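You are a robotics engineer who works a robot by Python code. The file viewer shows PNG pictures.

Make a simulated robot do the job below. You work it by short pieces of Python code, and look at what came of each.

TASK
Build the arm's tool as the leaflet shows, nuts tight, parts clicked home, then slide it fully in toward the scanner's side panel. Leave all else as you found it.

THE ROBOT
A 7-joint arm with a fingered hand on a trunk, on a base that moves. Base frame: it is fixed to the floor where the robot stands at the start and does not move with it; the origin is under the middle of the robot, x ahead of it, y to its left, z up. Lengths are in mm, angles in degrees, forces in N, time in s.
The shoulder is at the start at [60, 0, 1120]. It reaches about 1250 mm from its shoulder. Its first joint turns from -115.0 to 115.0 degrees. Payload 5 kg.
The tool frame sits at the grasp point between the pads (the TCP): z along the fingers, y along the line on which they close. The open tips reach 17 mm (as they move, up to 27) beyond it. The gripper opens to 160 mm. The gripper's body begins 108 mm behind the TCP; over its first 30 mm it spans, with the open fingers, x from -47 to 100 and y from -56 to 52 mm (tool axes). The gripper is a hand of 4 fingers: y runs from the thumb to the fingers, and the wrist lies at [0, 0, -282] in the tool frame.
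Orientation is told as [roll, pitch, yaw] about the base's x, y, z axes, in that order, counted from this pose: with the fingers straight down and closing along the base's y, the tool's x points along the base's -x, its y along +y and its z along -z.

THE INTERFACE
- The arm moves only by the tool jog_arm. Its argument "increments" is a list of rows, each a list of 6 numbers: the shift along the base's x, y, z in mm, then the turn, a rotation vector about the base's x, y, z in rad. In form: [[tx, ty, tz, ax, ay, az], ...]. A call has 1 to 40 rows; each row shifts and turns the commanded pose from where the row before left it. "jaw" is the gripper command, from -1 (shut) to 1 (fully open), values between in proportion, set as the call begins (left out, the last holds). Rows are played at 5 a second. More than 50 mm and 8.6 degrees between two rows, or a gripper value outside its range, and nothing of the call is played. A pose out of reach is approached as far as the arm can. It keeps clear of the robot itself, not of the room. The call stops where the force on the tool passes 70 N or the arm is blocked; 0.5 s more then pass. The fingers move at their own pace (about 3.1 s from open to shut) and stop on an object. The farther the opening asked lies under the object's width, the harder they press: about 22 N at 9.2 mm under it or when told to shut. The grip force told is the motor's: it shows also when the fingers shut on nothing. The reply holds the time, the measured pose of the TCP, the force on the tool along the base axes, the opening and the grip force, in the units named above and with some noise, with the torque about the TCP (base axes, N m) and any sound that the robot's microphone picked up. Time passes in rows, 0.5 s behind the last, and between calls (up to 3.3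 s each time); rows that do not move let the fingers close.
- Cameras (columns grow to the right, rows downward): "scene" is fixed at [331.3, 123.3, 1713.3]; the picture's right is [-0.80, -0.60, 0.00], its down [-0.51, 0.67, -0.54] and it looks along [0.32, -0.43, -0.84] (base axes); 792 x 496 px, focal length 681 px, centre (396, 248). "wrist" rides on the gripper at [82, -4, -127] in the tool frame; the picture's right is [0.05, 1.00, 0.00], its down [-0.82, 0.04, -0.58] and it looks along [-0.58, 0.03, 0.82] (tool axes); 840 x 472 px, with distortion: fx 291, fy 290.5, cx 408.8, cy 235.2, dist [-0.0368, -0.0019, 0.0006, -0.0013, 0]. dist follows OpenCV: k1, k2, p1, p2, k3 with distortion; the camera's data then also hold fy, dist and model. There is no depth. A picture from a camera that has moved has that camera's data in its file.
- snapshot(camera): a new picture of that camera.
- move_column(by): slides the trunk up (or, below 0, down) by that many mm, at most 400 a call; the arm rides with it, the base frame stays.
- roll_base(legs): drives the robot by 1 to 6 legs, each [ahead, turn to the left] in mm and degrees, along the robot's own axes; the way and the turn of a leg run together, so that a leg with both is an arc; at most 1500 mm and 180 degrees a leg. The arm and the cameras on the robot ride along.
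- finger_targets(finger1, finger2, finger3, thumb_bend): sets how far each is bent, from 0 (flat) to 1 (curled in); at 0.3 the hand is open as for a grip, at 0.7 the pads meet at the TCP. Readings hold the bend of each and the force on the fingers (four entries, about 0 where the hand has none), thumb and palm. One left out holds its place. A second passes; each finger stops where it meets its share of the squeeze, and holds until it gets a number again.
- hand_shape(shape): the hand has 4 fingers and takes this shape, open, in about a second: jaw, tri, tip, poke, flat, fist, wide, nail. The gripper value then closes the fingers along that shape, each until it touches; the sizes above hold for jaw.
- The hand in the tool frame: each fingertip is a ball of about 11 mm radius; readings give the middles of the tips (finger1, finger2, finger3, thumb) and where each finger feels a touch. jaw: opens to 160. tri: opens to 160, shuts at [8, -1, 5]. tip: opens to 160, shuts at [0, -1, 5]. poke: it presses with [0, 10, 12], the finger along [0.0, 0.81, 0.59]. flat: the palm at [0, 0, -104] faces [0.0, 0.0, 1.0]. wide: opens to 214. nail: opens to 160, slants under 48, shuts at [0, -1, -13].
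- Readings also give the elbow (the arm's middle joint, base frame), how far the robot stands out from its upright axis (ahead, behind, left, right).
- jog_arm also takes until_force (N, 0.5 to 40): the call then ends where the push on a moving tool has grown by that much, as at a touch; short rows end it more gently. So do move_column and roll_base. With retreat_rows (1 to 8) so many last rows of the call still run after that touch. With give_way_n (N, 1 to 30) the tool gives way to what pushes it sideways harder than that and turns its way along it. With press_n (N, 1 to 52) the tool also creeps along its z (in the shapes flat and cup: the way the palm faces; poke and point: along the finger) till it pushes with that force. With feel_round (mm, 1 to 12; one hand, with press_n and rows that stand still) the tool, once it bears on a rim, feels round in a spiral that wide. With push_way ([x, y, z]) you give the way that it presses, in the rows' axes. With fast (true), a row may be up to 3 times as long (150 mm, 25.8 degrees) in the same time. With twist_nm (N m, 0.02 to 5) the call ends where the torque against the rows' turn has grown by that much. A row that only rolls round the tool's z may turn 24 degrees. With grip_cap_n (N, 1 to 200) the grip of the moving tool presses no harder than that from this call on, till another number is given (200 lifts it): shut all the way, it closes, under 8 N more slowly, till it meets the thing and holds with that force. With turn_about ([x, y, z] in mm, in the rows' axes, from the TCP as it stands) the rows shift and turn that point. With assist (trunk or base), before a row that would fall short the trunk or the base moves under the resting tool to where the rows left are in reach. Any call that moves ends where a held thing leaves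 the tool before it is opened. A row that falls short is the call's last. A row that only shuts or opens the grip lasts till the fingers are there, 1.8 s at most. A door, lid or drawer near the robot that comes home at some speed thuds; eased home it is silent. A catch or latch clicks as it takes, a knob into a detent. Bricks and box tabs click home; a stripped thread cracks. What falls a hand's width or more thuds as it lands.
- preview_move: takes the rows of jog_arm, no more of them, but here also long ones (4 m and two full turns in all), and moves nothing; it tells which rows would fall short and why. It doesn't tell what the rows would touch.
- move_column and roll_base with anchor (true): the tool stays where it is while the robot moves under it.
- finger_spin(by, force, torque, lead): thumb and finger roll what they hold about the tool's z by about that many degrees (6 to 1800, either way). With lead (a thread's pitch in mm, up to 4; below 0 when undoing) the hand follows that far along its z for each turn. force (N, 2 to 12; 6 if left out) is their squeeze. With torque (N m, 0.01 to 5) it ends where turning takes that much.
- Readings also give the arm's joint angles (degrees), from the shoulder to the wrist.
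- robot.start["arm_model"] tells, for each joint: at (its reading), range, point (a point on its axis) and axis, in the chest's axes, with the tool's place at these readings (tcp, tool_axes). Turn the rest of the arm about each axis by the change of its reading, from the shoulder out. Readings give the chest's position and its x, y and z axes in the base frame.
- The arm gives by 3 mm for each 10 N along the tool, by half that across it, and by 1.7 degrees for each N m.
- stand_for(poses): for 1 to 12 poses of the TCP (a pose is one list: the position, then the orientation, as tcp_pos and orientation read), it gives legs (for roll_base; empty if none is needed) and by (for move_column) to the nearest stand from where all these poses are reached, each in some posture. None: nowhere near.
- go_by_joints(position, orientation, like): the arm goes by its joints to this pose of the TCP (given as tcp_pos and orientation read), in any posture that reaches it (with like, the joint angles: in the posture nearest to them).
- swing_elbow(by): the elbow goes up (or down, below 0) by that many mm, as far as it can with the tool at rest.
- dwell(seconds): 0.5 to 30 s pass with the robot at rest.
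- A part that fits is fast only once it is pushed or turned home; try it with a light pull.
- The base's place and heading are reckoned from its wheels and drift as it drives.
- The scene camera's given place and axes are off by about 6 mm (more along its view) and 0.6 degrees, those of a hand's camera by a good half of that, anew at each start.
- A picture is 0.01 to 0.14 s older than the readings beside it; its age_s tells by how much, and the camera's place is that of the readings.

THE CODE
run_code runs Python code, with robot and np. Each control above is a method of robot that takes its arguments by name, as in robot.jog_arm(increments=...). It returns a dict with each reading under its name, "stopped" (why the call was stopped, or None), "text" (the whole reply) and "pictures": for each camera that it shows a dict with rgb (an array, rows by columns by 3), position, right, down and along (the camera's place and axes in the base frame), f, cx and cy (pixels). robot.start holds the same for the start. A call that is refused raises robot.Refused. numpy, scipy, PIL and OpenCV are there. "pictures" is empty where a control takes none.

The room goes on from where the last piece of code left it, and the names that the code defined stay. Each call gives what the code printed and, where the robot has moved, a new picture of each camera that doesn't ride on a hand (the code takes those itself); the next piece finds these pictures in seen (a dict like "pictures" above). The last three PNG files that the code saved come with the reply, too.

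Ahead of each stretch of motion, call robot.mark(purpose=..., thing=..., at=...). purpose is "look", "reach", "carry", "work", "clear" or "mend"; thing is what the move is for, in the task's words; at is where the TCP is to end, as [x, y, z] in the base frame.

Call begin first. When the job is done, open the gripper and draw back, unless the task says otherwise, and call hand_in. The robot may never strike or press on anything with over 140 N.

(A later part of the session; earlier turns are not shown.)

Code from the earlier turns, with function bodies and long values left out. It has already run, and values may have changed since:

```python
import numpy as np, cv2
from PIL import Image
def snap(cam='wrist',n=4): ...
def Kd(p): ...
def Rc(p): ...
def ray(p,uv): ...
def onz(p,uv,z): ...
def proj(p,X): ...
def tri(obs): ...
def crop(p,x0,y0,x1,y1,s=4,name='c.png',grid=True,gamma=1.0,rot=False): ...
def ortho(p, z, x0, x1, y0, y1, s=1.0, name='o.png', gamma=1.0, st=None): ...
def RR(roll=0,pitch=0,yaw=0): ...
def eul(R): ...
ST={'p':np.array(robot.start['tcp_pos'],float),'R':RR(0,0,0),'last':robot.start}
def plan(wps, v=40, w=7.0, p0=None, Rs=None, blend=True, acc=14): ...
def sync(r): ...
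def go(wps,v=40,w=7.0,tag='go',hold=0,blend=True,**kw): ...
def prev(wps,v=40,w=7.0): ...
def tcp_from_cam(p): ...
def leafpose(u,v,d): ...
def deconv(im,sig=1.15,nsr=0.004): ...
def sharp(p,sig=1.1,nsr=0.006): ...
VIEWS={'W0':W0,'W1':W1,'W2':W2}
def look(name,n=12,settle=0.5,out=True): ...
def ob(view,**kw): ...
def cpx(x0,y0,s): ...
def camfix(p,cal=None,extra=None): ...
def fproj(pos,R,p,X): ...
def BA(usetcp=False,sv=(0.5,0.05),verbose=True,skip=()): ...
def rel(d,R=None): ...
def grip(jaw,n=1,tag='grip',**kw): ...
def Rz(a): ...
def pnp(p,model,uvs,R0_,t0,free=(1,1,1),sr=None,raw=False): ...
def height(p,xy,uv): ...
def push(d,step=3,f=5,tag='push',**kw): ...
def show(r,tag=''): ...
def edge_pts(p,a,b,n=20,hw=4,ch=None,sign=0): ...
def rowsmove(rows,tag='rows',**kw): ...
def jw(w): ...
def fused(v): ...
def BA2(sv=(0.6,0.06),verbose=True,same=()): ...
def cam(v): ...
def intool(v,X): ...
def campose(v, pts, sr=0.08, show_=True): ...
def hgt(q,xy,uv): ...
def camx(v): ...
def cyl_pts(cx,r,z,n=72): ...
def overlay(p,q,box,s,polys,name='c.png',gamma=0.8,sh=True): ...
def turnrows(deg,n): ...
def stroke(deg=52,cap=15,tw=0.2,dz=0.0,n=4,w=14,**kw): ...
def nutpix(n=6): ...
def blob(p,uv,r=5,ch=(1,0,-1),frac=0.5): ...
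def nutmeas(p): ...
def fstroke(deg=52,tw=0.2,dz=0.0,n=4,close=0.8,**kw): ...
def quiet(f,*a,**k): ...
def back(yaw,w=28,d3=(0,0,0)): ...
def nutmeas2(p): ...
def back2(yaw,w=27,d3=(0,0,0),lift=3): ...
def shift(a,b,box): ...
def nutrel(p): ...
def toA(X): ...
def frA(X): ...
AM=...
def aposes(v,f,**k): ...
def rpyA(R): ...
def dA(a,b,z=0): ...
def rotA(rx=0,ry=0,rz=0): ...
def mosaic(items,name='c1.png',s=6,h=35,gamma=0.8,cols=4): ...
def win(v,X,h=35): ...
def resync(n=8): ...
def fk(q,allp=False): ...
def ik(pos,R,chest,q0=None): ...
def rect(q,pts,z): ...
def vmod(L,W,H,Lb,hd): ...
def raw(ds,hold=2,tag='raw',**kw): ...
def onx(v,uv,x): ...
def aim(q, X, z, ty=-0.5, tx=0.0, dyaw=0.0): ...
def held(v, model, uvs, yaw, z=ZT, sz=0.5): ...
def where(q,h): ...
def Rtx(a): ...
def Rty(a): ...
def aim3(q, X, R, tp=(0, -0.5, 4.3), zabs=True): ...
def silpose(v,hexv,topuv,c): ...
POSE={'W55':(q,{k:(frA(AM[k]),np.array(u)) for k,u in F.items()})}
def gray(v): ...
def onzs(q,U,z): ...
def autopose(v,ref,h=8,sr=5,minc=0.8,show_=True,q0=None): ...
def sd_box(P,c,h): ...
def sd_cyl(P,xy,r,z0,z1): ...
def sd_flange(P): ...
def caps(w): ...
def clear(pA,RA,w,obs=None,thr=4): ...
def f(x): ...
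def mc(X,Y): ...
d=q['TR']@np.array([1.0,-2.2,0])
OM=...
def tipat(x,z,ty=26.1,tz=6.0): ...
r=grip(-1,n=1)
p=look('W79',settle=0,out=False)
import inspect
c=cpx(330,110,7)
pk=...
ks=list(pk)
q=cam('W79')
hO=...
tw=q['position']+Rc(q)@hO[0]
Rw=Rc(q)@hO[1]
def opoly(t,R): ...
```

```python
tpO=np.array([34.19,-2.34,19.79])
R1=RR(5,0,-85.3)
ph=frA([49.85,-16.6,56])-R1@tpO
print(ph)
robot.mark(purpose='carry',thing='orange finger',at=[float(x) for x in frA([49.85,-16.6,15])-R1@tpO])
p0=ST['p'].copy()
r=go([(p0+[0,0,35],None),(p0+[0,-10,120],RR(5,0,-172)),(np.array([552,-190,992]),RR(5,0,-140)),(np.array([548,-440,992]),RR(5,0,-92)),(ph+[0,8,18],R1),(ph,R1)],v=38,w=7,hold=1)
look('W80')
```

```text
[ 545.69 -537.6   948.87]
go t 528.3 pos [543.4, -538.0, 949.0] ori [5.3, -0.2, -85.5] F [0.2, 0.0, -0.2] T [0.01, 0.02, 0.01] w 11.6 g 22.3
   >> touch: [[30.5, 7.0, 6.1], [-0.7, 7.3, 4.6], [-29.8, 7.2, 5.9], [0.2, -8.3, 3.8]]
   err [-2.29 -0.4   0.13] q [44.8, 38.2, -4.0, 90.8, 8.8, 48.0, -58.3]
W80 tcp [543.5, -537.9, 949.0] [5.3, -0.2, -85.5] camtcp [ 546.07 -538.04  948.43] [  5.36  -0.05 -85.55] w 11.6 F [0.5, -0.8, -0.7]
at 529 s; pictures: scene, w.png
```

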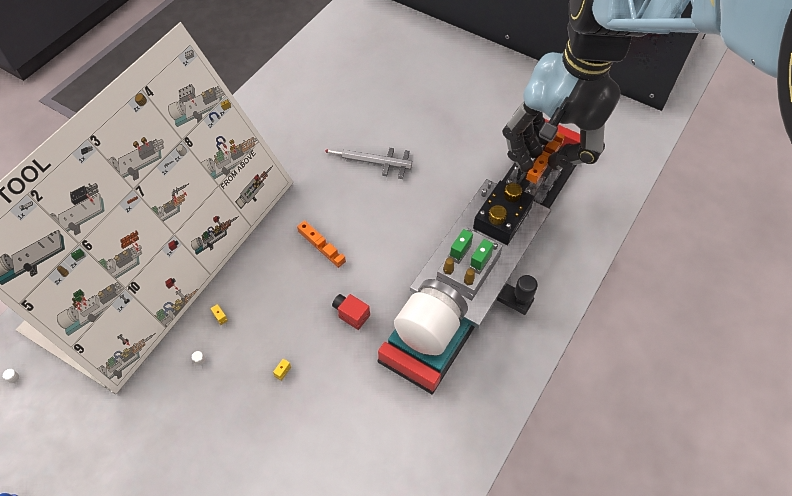

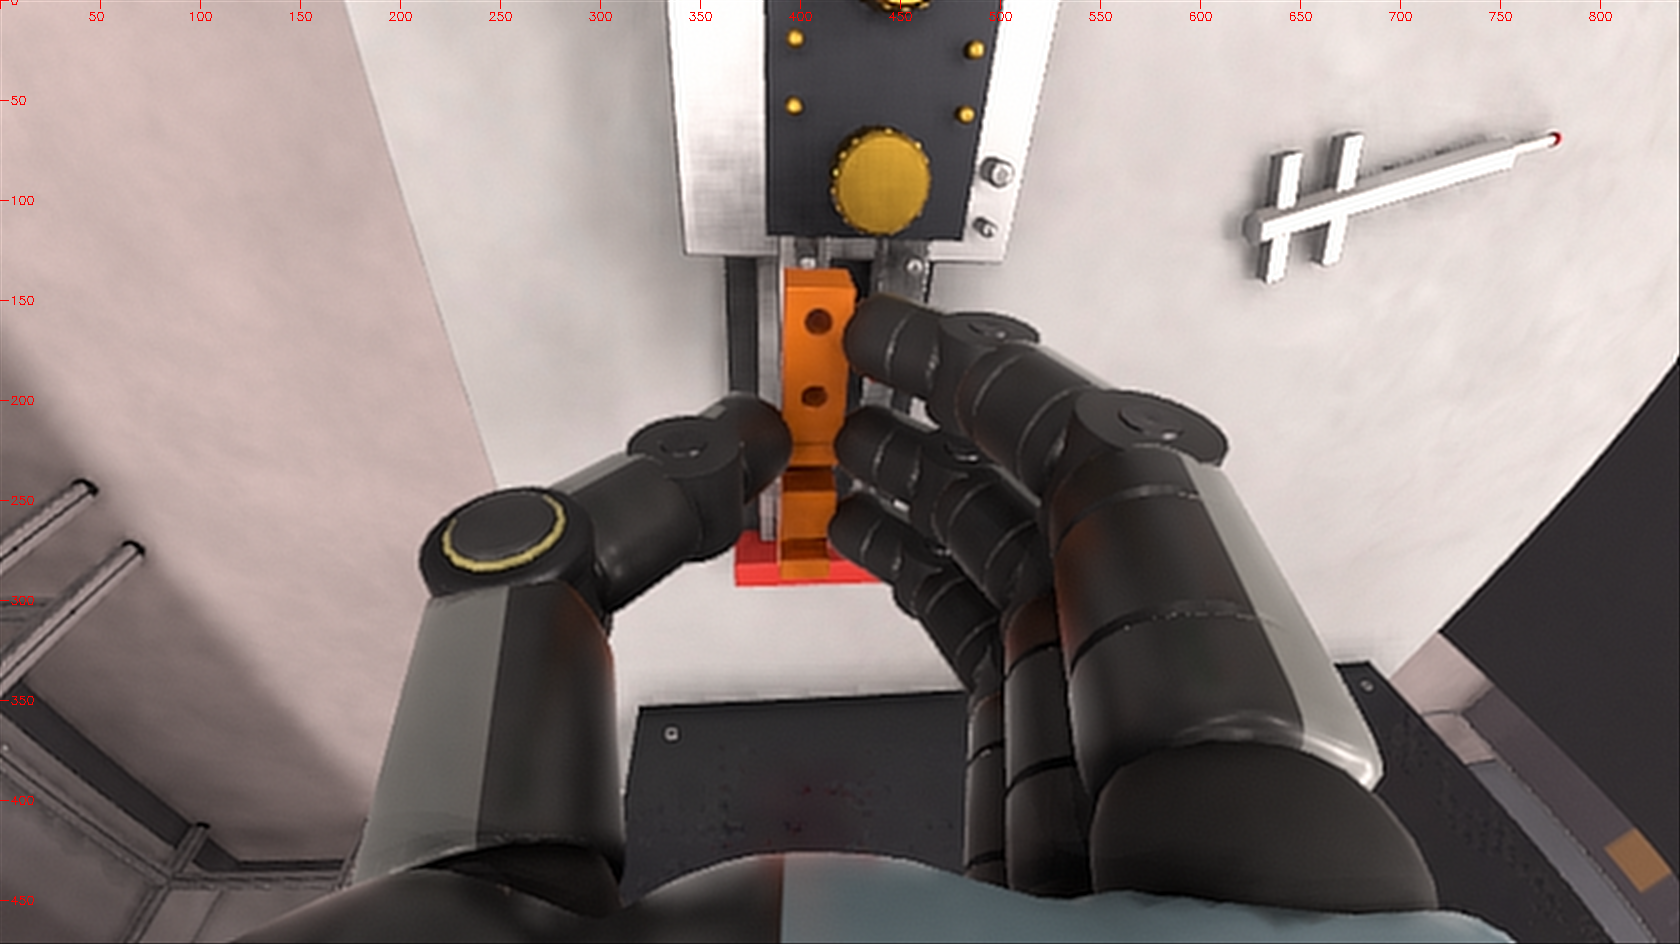

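```python
q=cam('W80')
tw=q['position']+Rc(q)@hO[0];Rw=Rc(q)@hO[1]
pl=[([frA(AM[k])],(255,0,255)) for k in ['cFL','cFR','s1L','s2L','s1R','s2R','pA','pB','jL0','jR0']]
overlay(VIEWS['W80'],q,(330,0,530,160),7,pl,'c.png',gamma=1.0)
overlay(VIEWS['W80'],q,(330,110,480,310),7,opoly(tw,Rw)[:1],'c1.png')
crop(sharp(VIEWS['W80']),330,110,480,310,7,'c2.png',gamma=0.8)
where(q,hO)
```

```text
part in A [ 50.16 -17.4   56.1 ] [-0.05 -0.09 -0.27]
at 529 s; pictures: c.png, c1.png, c2.png
```

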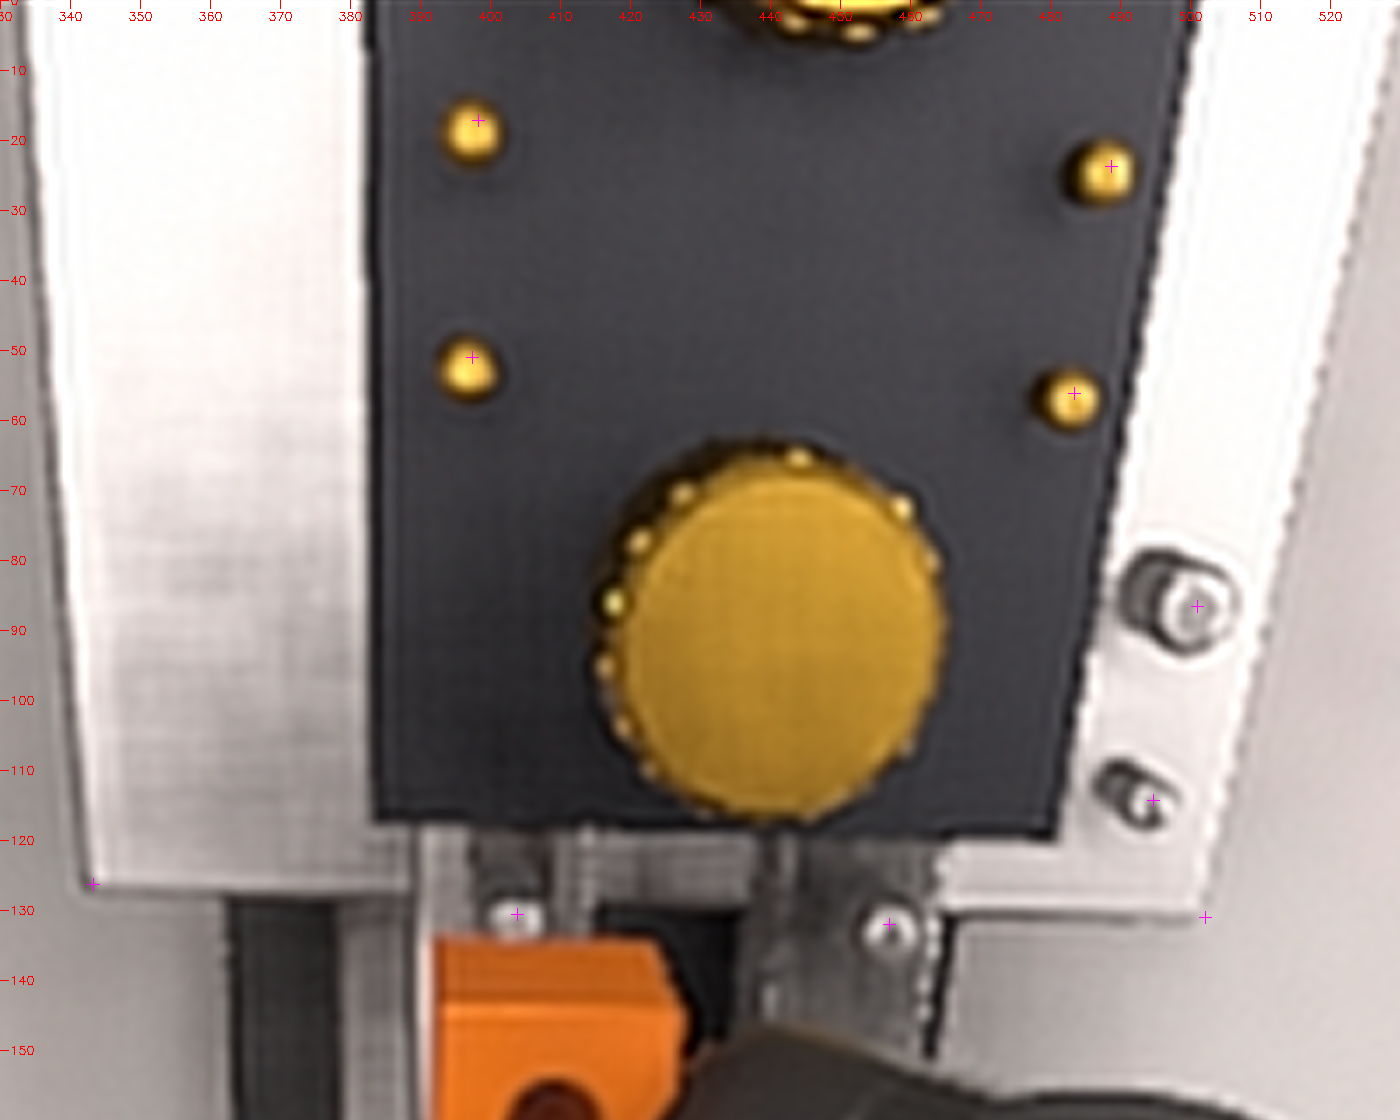

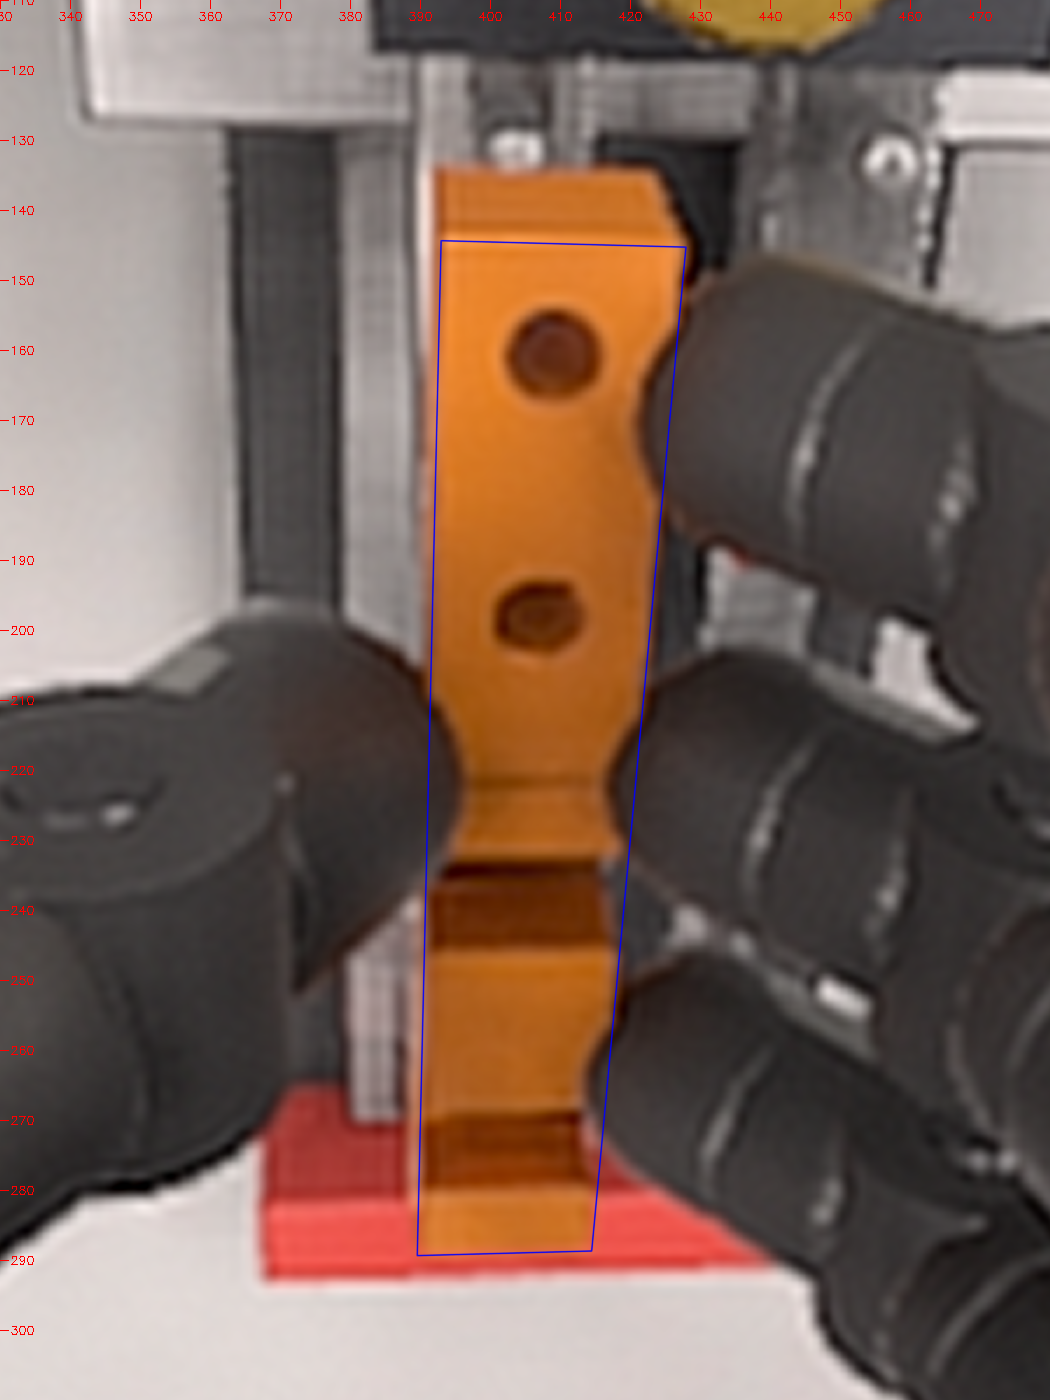

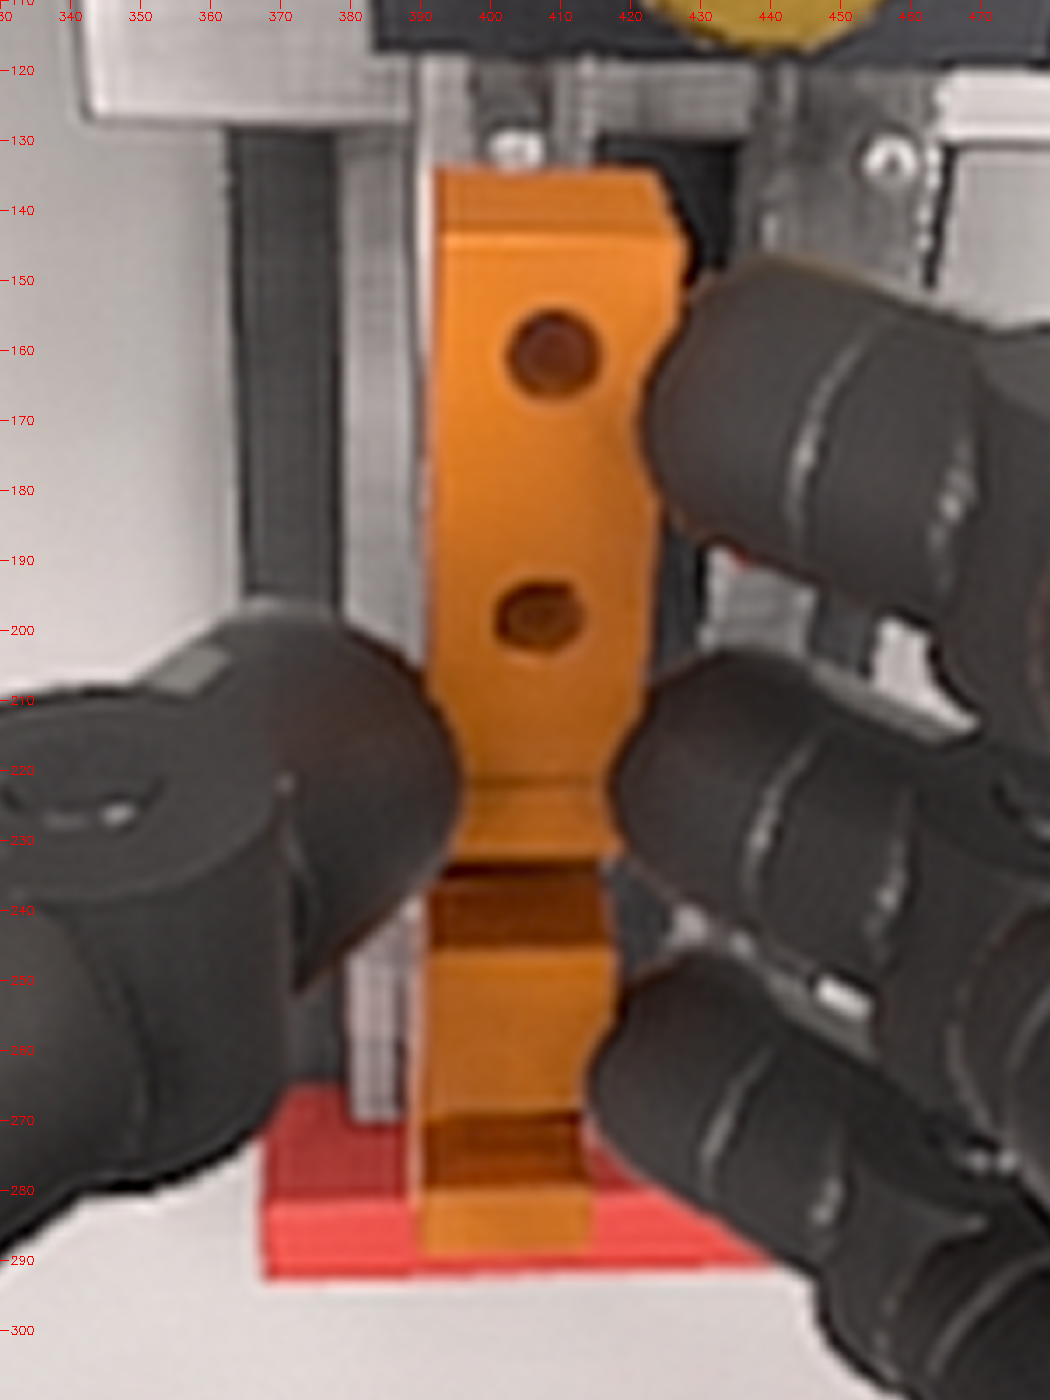

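```python
c=cpx(330,0,7)
f={'s1L':c(472,130),'s2L':c(469,366),'s1R':c(1107,171),'s2R':c(1073,398),'pA':c(1193,609),'pB':c(1148,801),'cFL':c(87,890),'jL0':c(517,920),'jR0':c(891,930)}
q=aposes('W80',f)
POSE['W80']=(q,{k:(frA(AM[k]),np.array(u)) for k,u in f.items()})
c=cpx(330,110,7)
pk={'h1':c(554,355),'h2':c(540,617),'rL':c(435,237),'rR':c(688,243),'rL0':c(433,168),'rR0':c(653,174),'fL':c(418,1253),'fR':c(591,1250)}
ks=list(pk)
tw=q['position']+Rc(q)@hO[0];Rw=Rc(q)@hO[1]
where(q,hO)
t2,R2=pnp(q,[OM[k] for k in ks],[pk[k] for k in ks],Rw,tw,raw=True,sr=5)
print(toA(t2),rpyA(R2))
for k in ['h1','h2']:
    print(k,toA(onz(q,pk[k],frA([0,0,72.1])[2])))
print('pin',toA(onz(q,f['jL0'],frA([0,0,24.1])[2])),toA(onz(q,f['jR0'],frA([0,0,24.1])[2])))
```

```text
campose W80 [ 0.12  0.5  -0.27 -0.01 -0.04 -0.09] T [ 544.74 -537.52  948.79] res [0.5 0.3 0.1 0.3 0.2 0.6 0.6 0.3 0.6]
 part in A [ 49.73 -17.21  55.85] [-0.01 -0.1  -0.35]
 pnp t [ 541.81 -503.69  928.14] rpy [  0.75  -0.4  -85.66] sd [0.12 0.25 0.55 0.27 0.43 0.1 ] rms px 0.27
[ 49.93 -17.08  55.19] [ 0.75 -0.4  -0.26]
h1 [ 49.51 -17.46  72.1 ]
h2 [ 69.4  -17.49  72.1 ]
pin [ 49.89 -16.34  24.1 ] [49.88 16.7  24.1 ]
at 529 s; pictures: none, as the robot has not moved
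```

```python
R1=RR(5,0,-85.1)
d=dA([0.1,0.65,-16.0])
# keep the part's hole h2 in place under the small yaw change
r=go([(ST['p']+d+(ST['R']-R1)@np.array([24,-2.3,19.8]),R1)],v=8,hold=1)
look('W81',out=False)
q=autopose('W81','W80')
where(q,hO)
crop(sharp(VIEWS['W81']),330,110,480,310,7,'c2.png',gamma=0.8)
```

```text
Traceback (most recent call last):
  File "code178", line 2, in <module>
    d=dA([0.1,0.65,-16.0])
TypeError: dA() missing 1 required positional argument: 'b'
at 529 s; pictures: none, as the robot has not moved
```

```python
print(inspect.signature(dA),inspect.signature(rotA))
d=dA(0.1,0.65)+[0,0,-16.0]
print(d)
r=go([(ST['p']+d+(ST['R']-R1)@np.array([24,-2.3,19.8]),R1)],v=8,hold=1)
look('W81',out=False)
q=autopose('W81','W80')
where(q,hO)
crop(sharp(VIEWS['W81']),330,110,480,310,7,'c2.png',gamma=0.8)
```

```text
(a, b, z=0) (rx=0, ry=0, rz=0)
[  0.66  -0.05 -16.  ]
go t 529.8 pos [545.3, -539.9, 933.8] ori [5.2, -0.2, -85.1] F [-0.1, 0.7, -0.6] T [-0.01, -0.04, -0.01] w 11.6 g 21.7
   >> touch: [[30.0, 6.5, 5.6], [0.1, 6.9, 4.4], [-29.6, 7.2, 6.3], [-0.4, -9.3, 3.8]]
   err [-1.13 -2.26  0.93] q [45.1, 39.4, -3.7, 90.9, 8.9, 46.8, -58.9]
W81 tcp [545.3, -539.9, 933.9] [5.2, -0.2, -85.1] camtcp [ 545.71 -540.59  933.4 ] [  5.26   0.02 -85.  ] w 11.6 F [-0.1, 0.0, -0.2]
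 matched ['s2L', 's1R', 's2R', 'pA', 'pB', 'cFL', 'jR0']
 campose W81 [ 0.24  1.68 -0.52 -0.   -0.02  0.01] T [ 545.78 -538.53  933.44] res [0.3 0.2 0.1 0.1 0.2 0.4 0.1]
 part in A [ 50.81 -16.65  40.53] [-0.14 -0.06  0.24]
at 530 s; pictures: scene, c2.png
```

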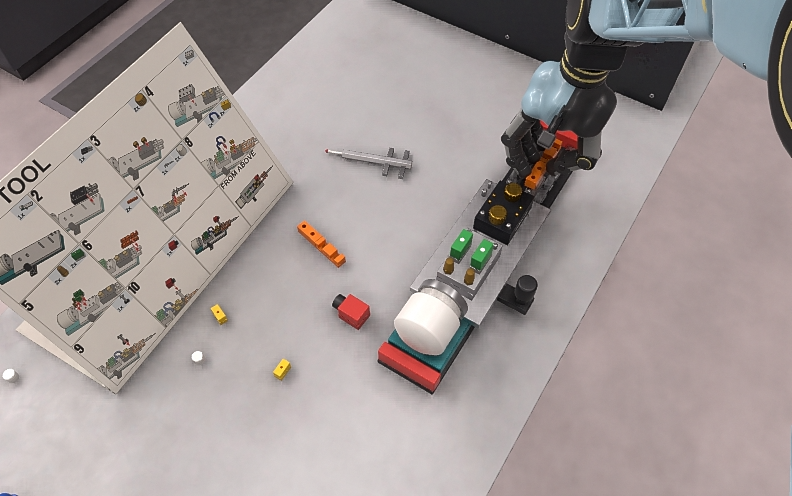

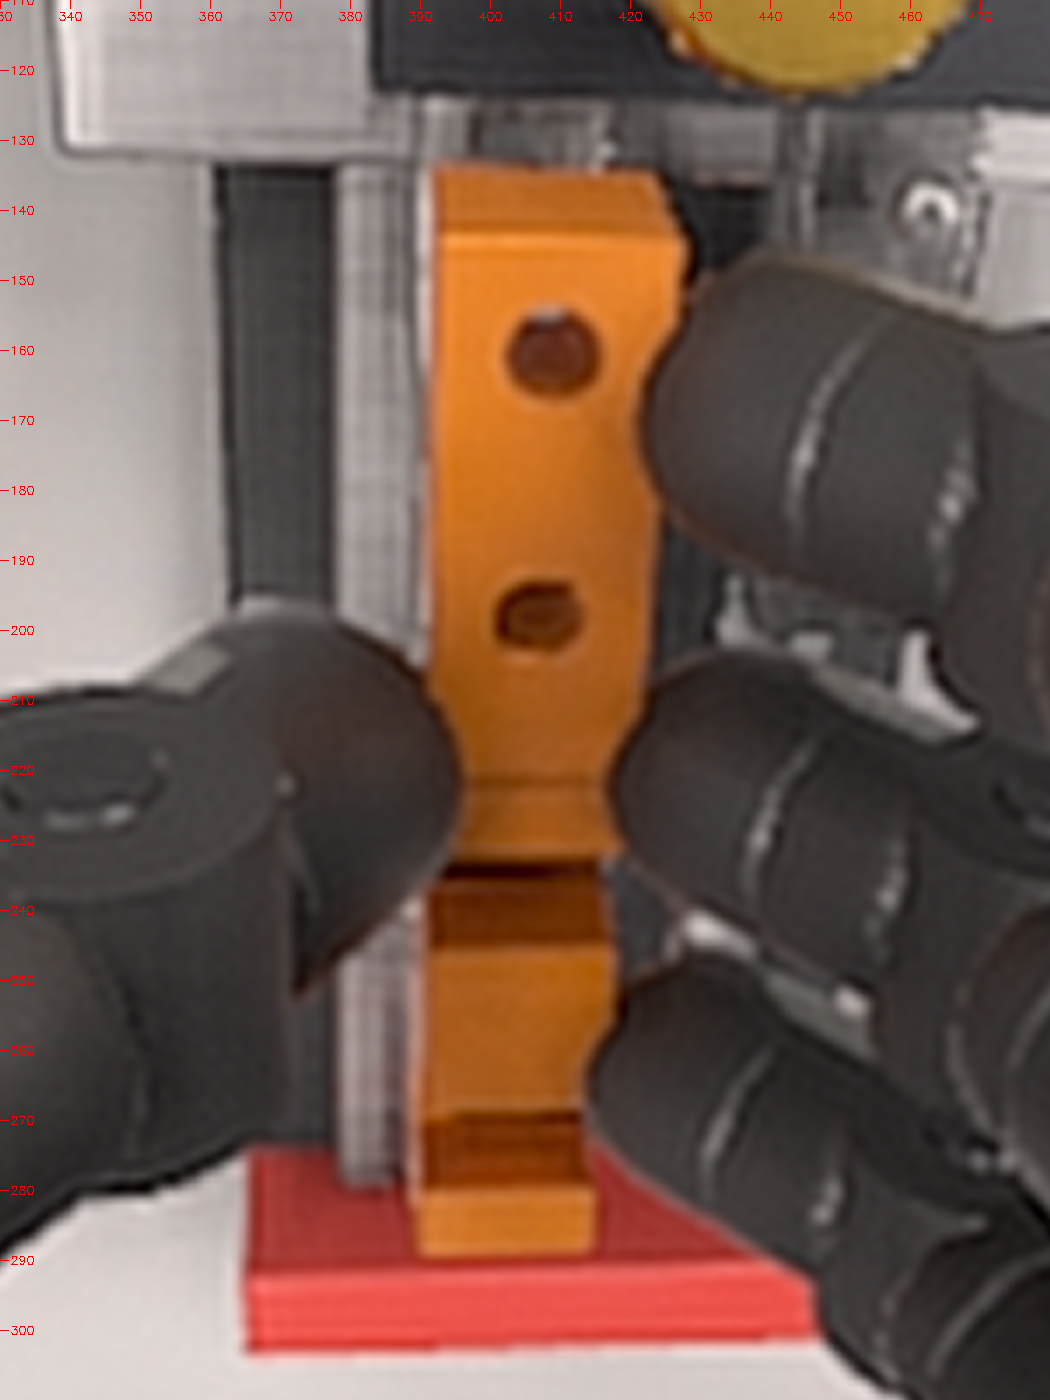

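```python
robot.mark(purpose='work',thing='orange finger onto the jaw pins',at=[float(x) for x in ST['p']+[0,1,-25.5]])
r=raw([dA(-0.5,0.05,-1.3),dA(-0.45,0.05,-1.3)],hold=1)
look('W82',out=False)
q=autopose('W82','W80')
where(q,hO)
```

```text
raw t 531.0 pos [544.7, -537.5, 929.8] ori [5.2, -0.2, -85.1] F [-0.1, 0.4, -0.2] T [-0.02, 0.02, 0.01] w 11.6 g 21.6
   >> touch: [[29.5, 7.4, 6.2], [0.3, 7.3, 4.9], [-30.8, 6.6, 6.1], [-0.1, -8.9, 4.1]]
W82 tcp [544.6, -537.5, 929.9] [5.3, -0.2, -85.1] camtcp [ 546.94 -537.59  929.76] [  5.32  -0.08 -85.02] w 11.6 F [-0.1, -0.6, -1.1]
 matched ['s1L', 's2L', 's1R', 's2R', 'pA', 'pB', 'cFL', 'jR0']
 campose W82 [-0.2   0.99  0.5   0.01 -0.02 -0.03] T [ 545.44 -536.53  930.49] res [0.  0.3 0.  0.1 0.1 0.2 0.3 0.3]
 part in A [ 48.81 -16.78  37.55] [-0.06 -0.1   0.18]
at 532 s; pictures: scene
```

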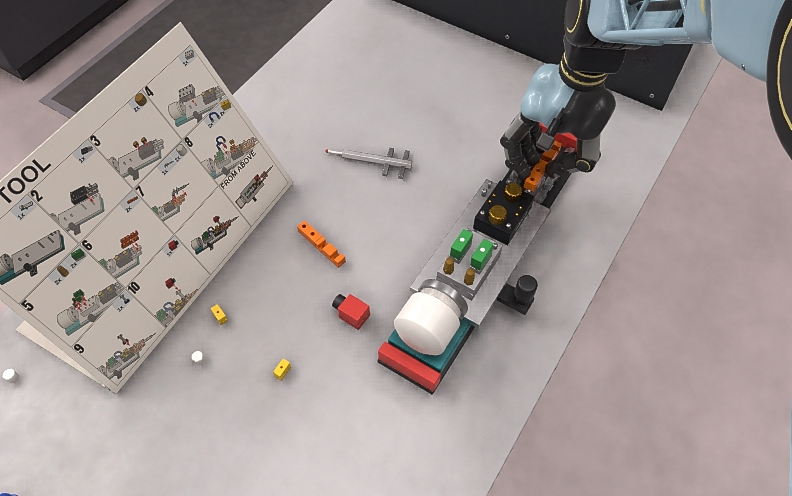

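```python
r=raw([dA(0.55,0.2,-0.9)],hold=1)
look('W83',out=False)
q=autopose('W83','W80')
where(q,hO)
print(ST['p'],ST['last']['joint angles'])
```

```text
raw t 532.2 pos [547.0, -538.0, 929.0] ori [5.2, -0.2, -85.1] F [-0.5, -1.0, -0.4] T [0.0, 0.0, 0.02] w 11.6 g 22.3
   >> touch: [[30.9, 6.5, 6.0], [-0.5, 7.0, 5.1], [-30.0, 7.1, 5.8], [-0.3, -8.3, 3.8]]
W83 tcp [547.0, -538.0, 928.9] [5.2, -0.2, -85.1] camtcp [ 547.88 -540.32  928.82] [  5.37  -0.04 -85.06] w 11.6 F [-0.3, 0.3, 0.5]
 matched ['s2L', 's1R', 's2R', 'pA', 'pB', 'cFL', 'jR0']
 campose W83 [-1.31  1.43  0.23  0.03  0.    0.01] T [ 546.08 -537.56  929.2 ] res [0.2 0.1 0.2 0.1 0.2 0.2 0.1]
 part in A [ 49.87 -16.24  36.28] [-0.09 -0.06  0.2 ]
[ 546.69 -537.22  929.37] [45.0, 39.6, -3.6, 91.1, 8.9, 46.4, -58.9]
at 533 s; pictures: scene
```

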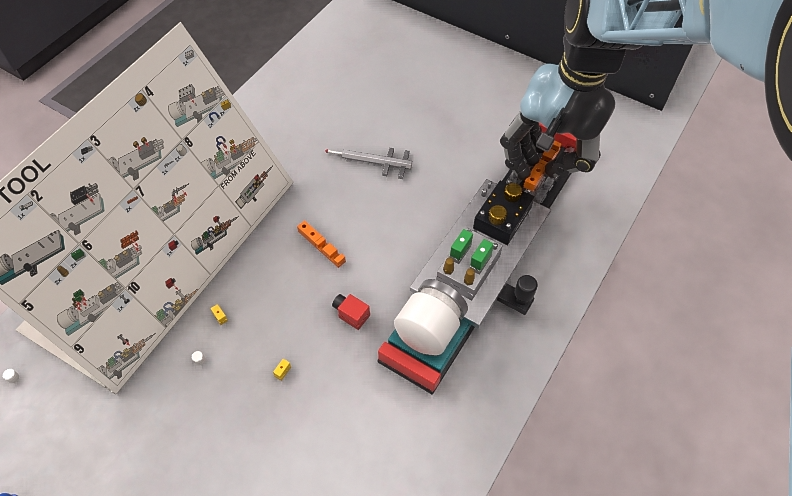

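```python
r=push(dA(0,-0.1,-22.5),step=2.0,f=4)
look('W84',out=False)
q=autopose('W84','W80')
where(q,hO)
crop(sharp(VIEWS['W84']),330,110,480,310,7,'c2.png',gamma=0.8)
```

```text
push t 535.4 pos [545.2, -537.5, 906.4] ori [5.2, -0.2, -85.1] F [1.0, -0.5, 0.2] T [0.0, -0.03, -0.04] w 11.6 g 21.8
   >> touch: [[30.2, 6.5, 5.4], [0.5, 6.4, 4.5], [-29.8, 7.0, 6.1], [-0.8, -8.9, 4.0]]
W84 tcp [545.4, -537.5, 906.4] [5.3, -0.2, -85.1] camtcp [ 546.45 -539.4   907.04] [  5.31  -0.07 -85.06] w 11.6 F [0.8, 0.8, 0.0]
 matched ['s2L', 's1R', 's2R', 'pA', 'pB', 'cFL']
 campose W84 [ 0.01  0.71 -0.07  0.02  0.02 -0.01] T [ 545.83 -537.6   906.51] res [0.2 0.1 0.6 0.2 0.3 0.1]
 part in A [ 49.89 -16.48  13.58] [-0.1  -0.08  0.18]
at 536 s; pictures: scene, c2.png
```

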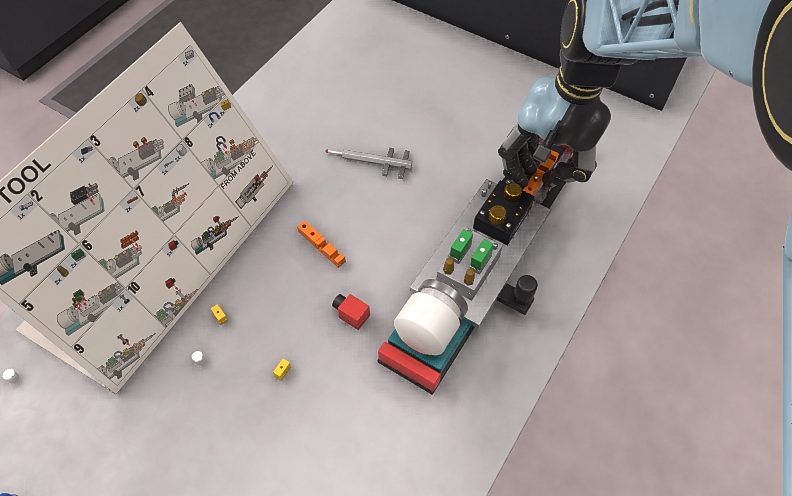

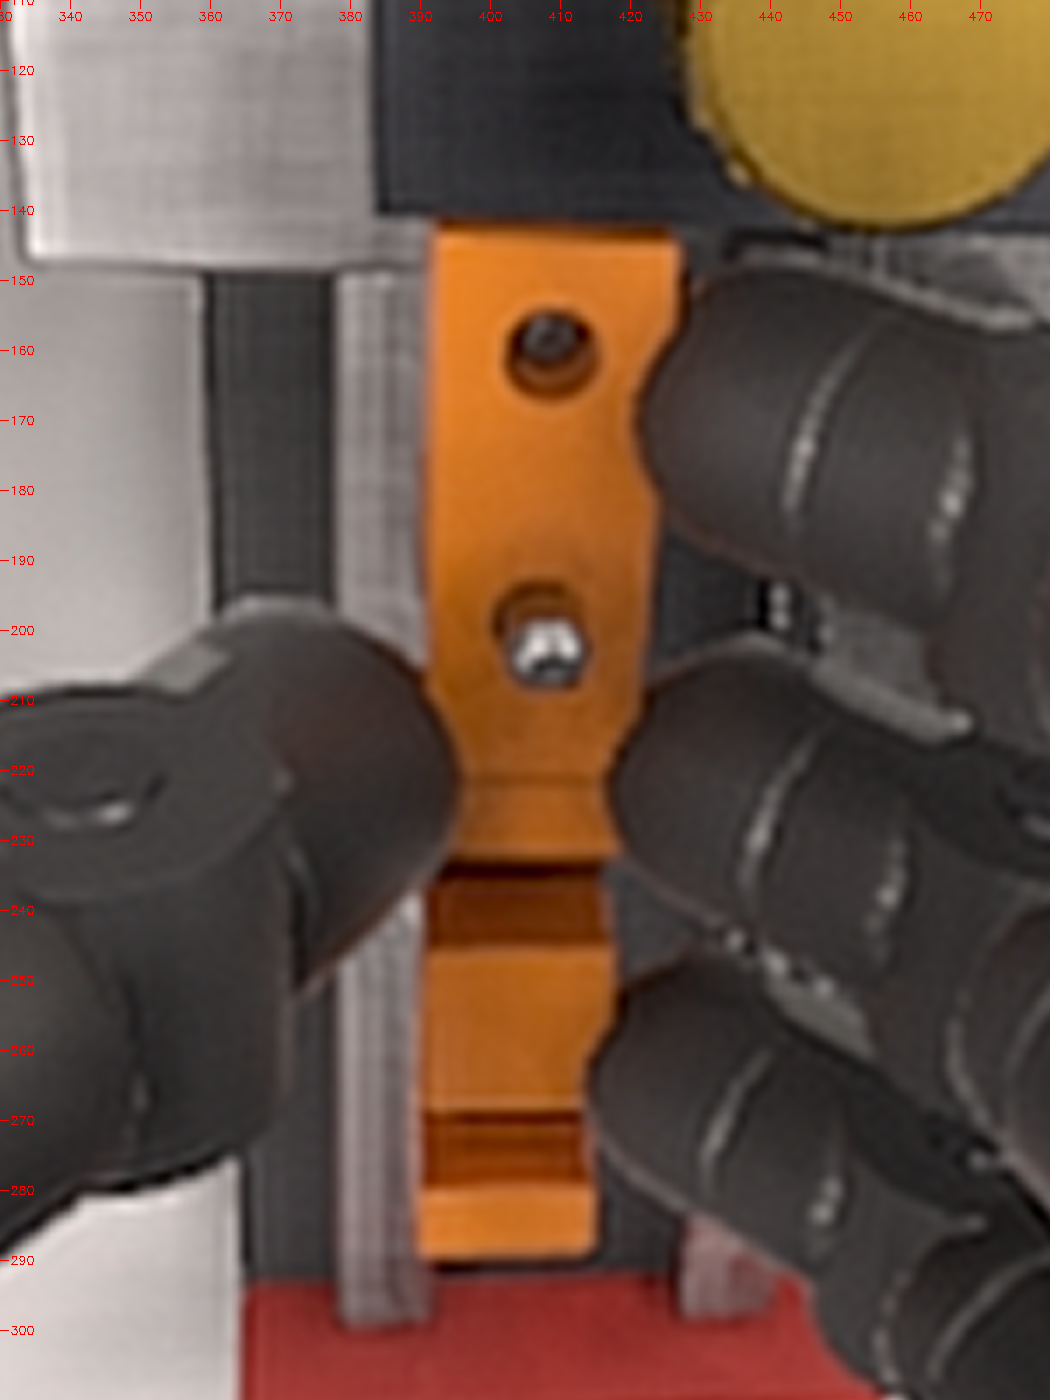

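```python
r=raw([[0,0,-1.5]]*2,hold=2)
print(r['mean force'])
if r['mean force'][2]<10:
    r=raw([[0,0,-1.5]]*2,hold=2); print(r['mean force'])
look('W85',out=False,settle=0)
q=autopose('W85','W80')
where(q,hO)
crop(sharp(VIEWS['W85']),330,110,480,310,7,'c2.png',gamma=0.8)
```

```text
raw t 536.7 pos [547.1, -537.9, 906.6] ori [5.2, -0.3, -85.1] F [1.0, 0.2, 3.4] T [0.02, 0.02, 0.03] w 11.7 g 22.1
   >> mean force: [0.66, 0.57, 3.68] | touch: [[30.0, 5.3, 5.2], [0.5, 7.6, 4.6], [-30.3, 6.7, 5.9], [-0.1, -9.2, 4.9]]
[0.66, 0.57, 3.68]
raw t 537.6 pos [546.8, -538.7, 904.5] ori [5.3, -0.3, -85.1] F [-0.3, 2.1, 11.9] T [-0.03, 0.04, -0.05] w 11.7 g 22.3
   >> mean force: [-0.32, 0.62, 10.94] | touch: [[30.2, 6.0, 4.8], [-0.3, 6.7, 4.8], [-30.1, 7.6, 4.9], [-0.4, -8.5, 5.1]]
[-0.32, 0.62, 10.94]
W85 tcp [546.8, -538.7, 904.5] [5.3, -0.3, -85.1] camtcp [ 547.15 -539.76  904.92] [  5.45  -0.16 -85.02] w 11.7 F [-0.3, 2.1, 11.9]
 matched ['s2L', 's2R', 'pA', 'pB', 'cFL']
 campose W85 [-0.62  1.45  0.51  0.02  0.01 -0.05] T [ 546.24 -537.7   905.15] res [0.1 0.3 0.  0.4 0.2]
 part in A [ 50.06 -16.04  12.16] [-0.01 -0.17  0.16]
at 538 s; pictures: scene, c2.png
```

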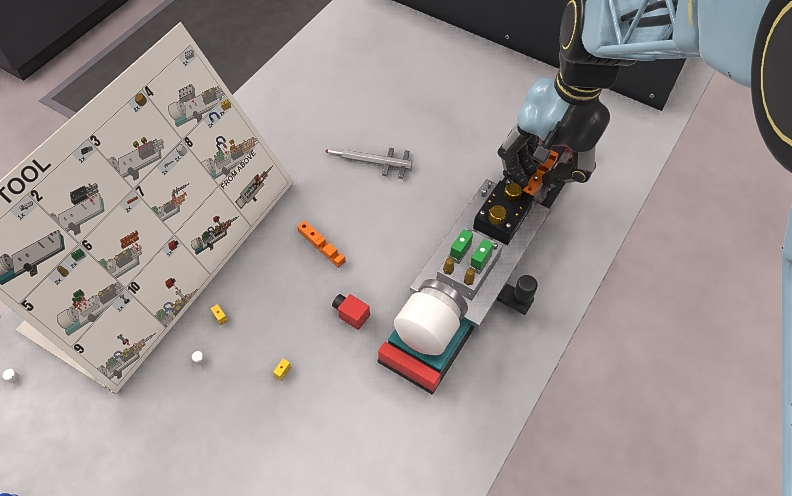

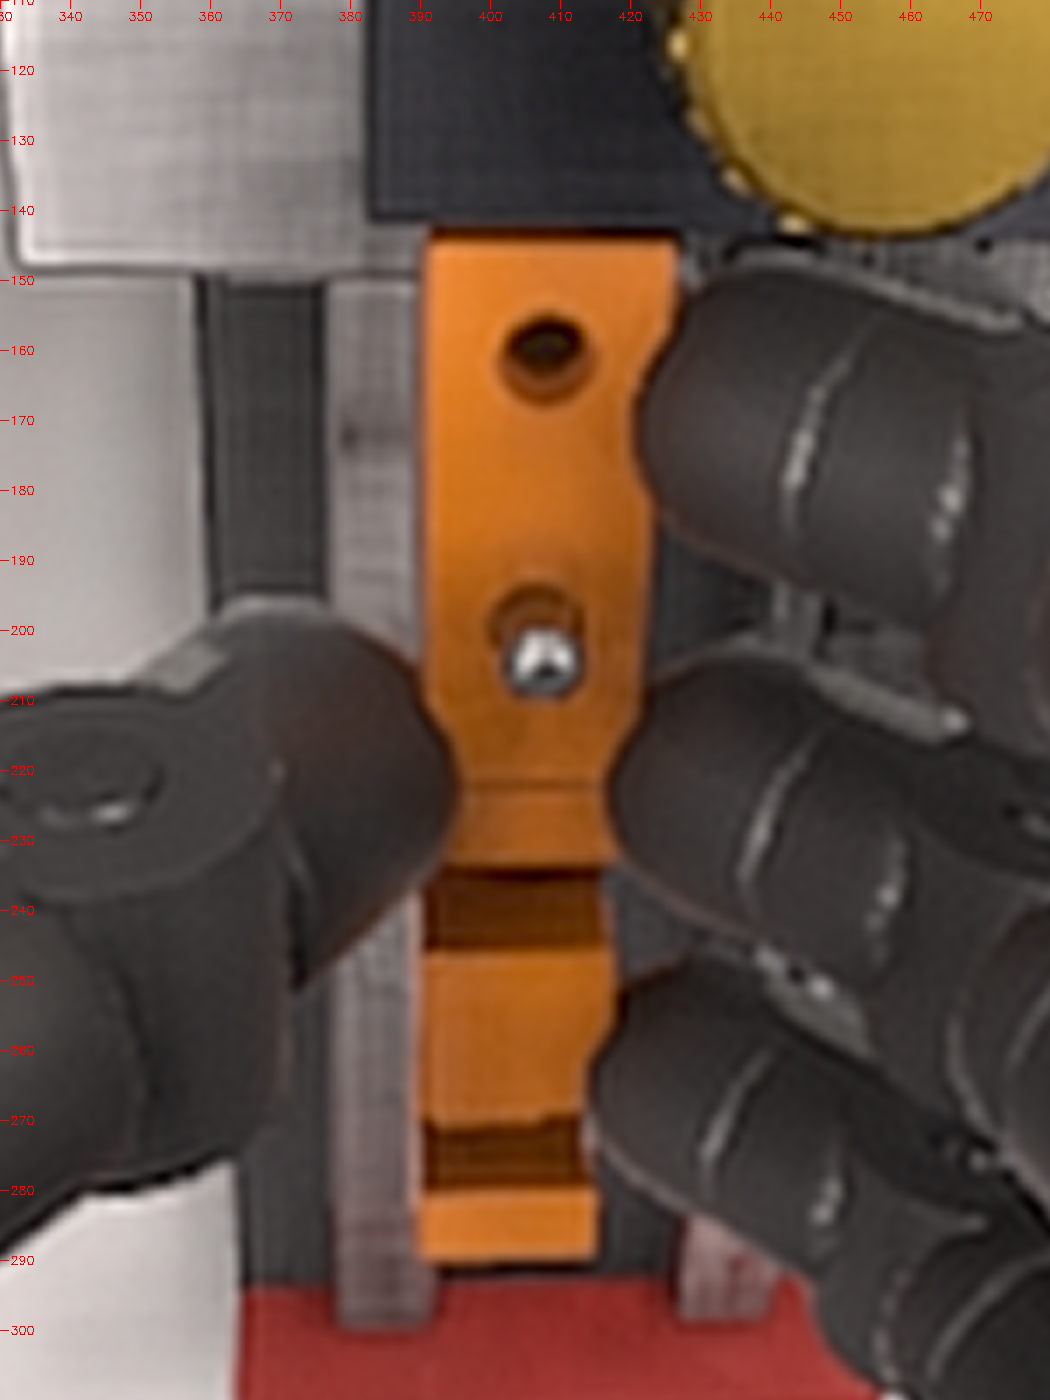

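```python
r=raw([[0,0,-1.7]]*2,hold=3)
print(r['mean force'],r['fingertips'])
```

```text
raw t 538.7 pos [546.8, -538.7, 904.0] ori [5.3, -0.3, -85.0] F [-0.6, 1.3, 16.9] T [-0.02, 0.07, -0.01] w 11.7 g 22.0
   >> mean force: [-0.04, 0.96, 16.93] | touch: [[29.3, 6.1, 4.8], [-0.1, 6.8, 5.6], [-29.3, 6.6, 5.7], [-0.5, -8.8, 4.8]]
[-0.04, 0.96, 16.93] [[30.3, 14.4, 6.9], [-0.3, 14.7, 5.5], [-29.7, 15.0, 5.4], [0.0, -18.9, 4.4]]
at 539 s; pictures: scene
```

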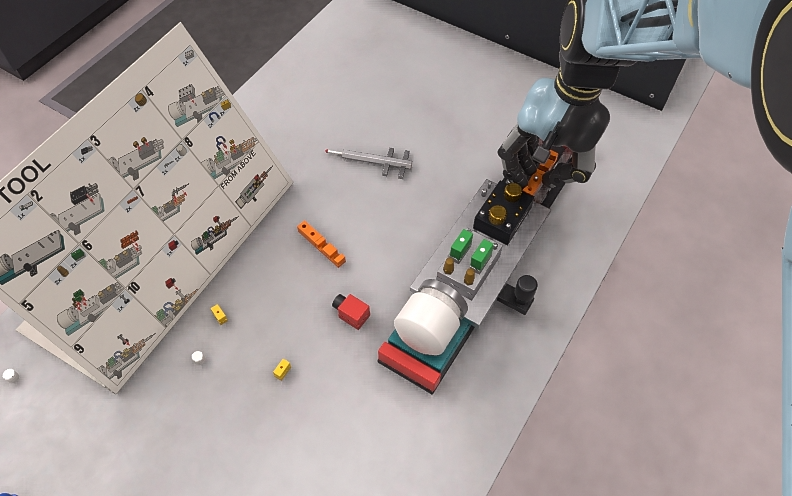

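```python
print(list(VIEWS.keys()))
import os,glob
print(sorted(glob.glob('*.png'))[:80])
th=[]
ks=[k for k in VIEWS if k.startswith('W')][:12]
for k in ks:
    im=cv2.resize(np.clip(VIEWS[k]['rgb'],0,255).astype(np.uint8),(420,236));cv2.putText(im,k,(5,20),0,0.7,(255,0,0),2);th.append(im)
Image.fromarray(np.concatenate([np.concatenate(th[i:i+4],1) for i in range(0,12,4)],0)).save('c.png')
```

```text
['W0', 'W1', 'W2', 'W3', 'S0', 'W4', 'W5', 'W6', 'W7', 'W8', 'W9', 'W10', 'W11', 'W12', 'W13', 'W14', 'W15', 'W16', 'W17', 'W18', 'W19', 'W20', 'W21', 'W22', 'W23', 'W24', 'W25', 'W26', 'W27', 'W28', 'W29', 'W30', 'W31', 'W32', 'W33', 'W34', 'W35', 'W36', 'W37', 'W38', 'W39', 'W40', 'W41', 'W42', 'W43', 'W44', 'W45', 'W46', 'W47', 'W48', 'W49', 'W50', 'W51', 'W52', 'W53', 'W54', 'W55', 'W56', 'W57', 'W58', 'W59', 'W60', 'W61', 'W62', 'W63', 'W64', 'W65', 'W66', 'W67', 'W68', 'W69', 'W70', 'W71', 'W72', 'W73', 'W74', 'W75', 'W76', 'W77', 'W78', 'W79', 'W80', 'W81', 'W82', 'W83', 'W84', 'W85']
['c.png', 'c1.png', 'c2.png', 'c3.png', 'l.png', 'l0.png', 'o.png', 'o2.png', 's0.png', 'w.png', 'w0.png']
at 539 s; pictures: c.png
```

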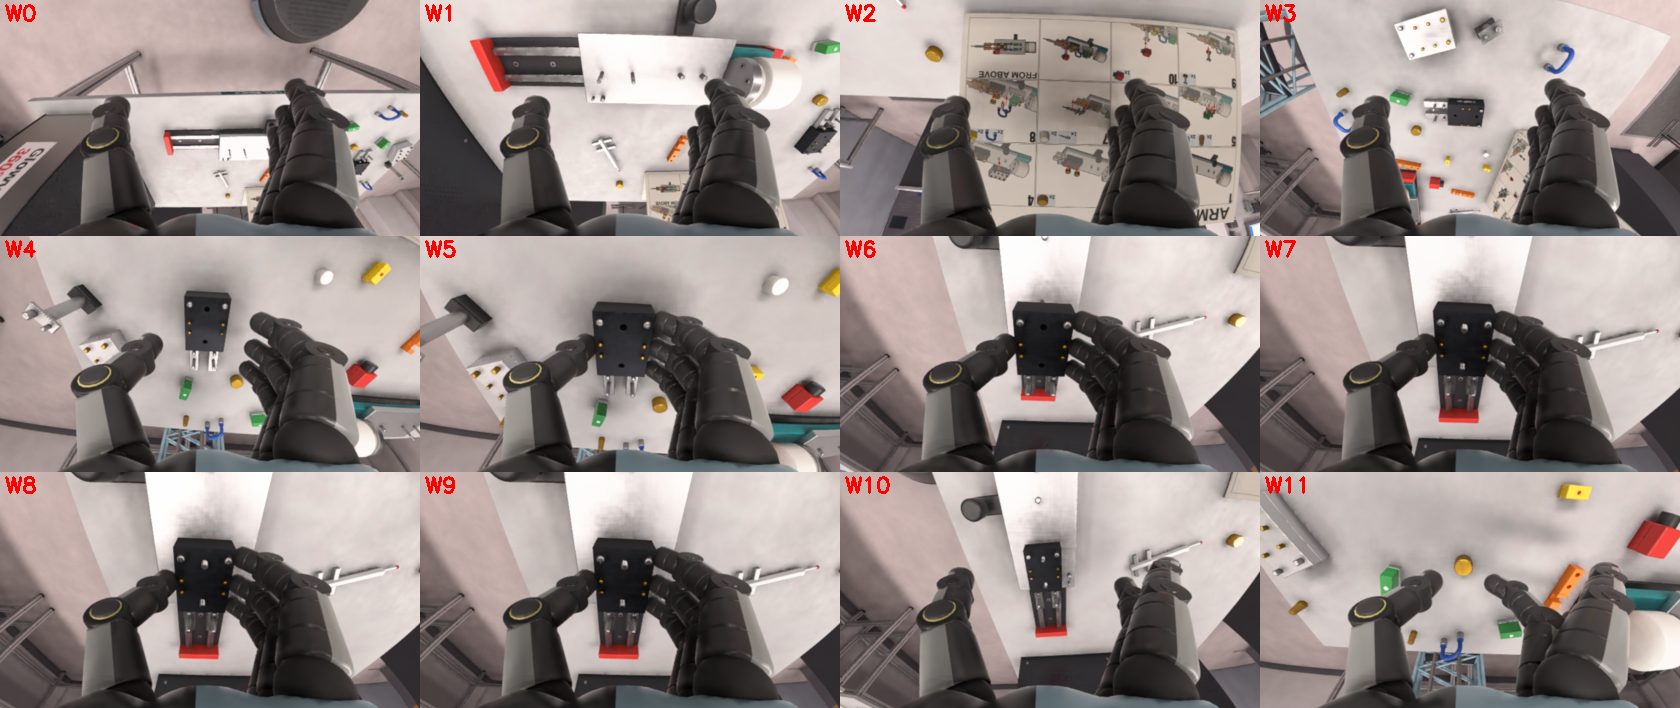

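```python
crop(sharp(VIEWS['W2']),260,30,560,330,5,'c.png',grid=False,rot=True)
crop(sharp(VIEWS['W2']),560,30,820,330,5,'c1.png',grid=False,rot=True)
s=snap('scene',16)
crop(sharp(s,0.8),60,90,300,400,5,'c2.png',grid=False)
```

```text
at 539 s; pictures: c.png, c1.png, c2.png
```

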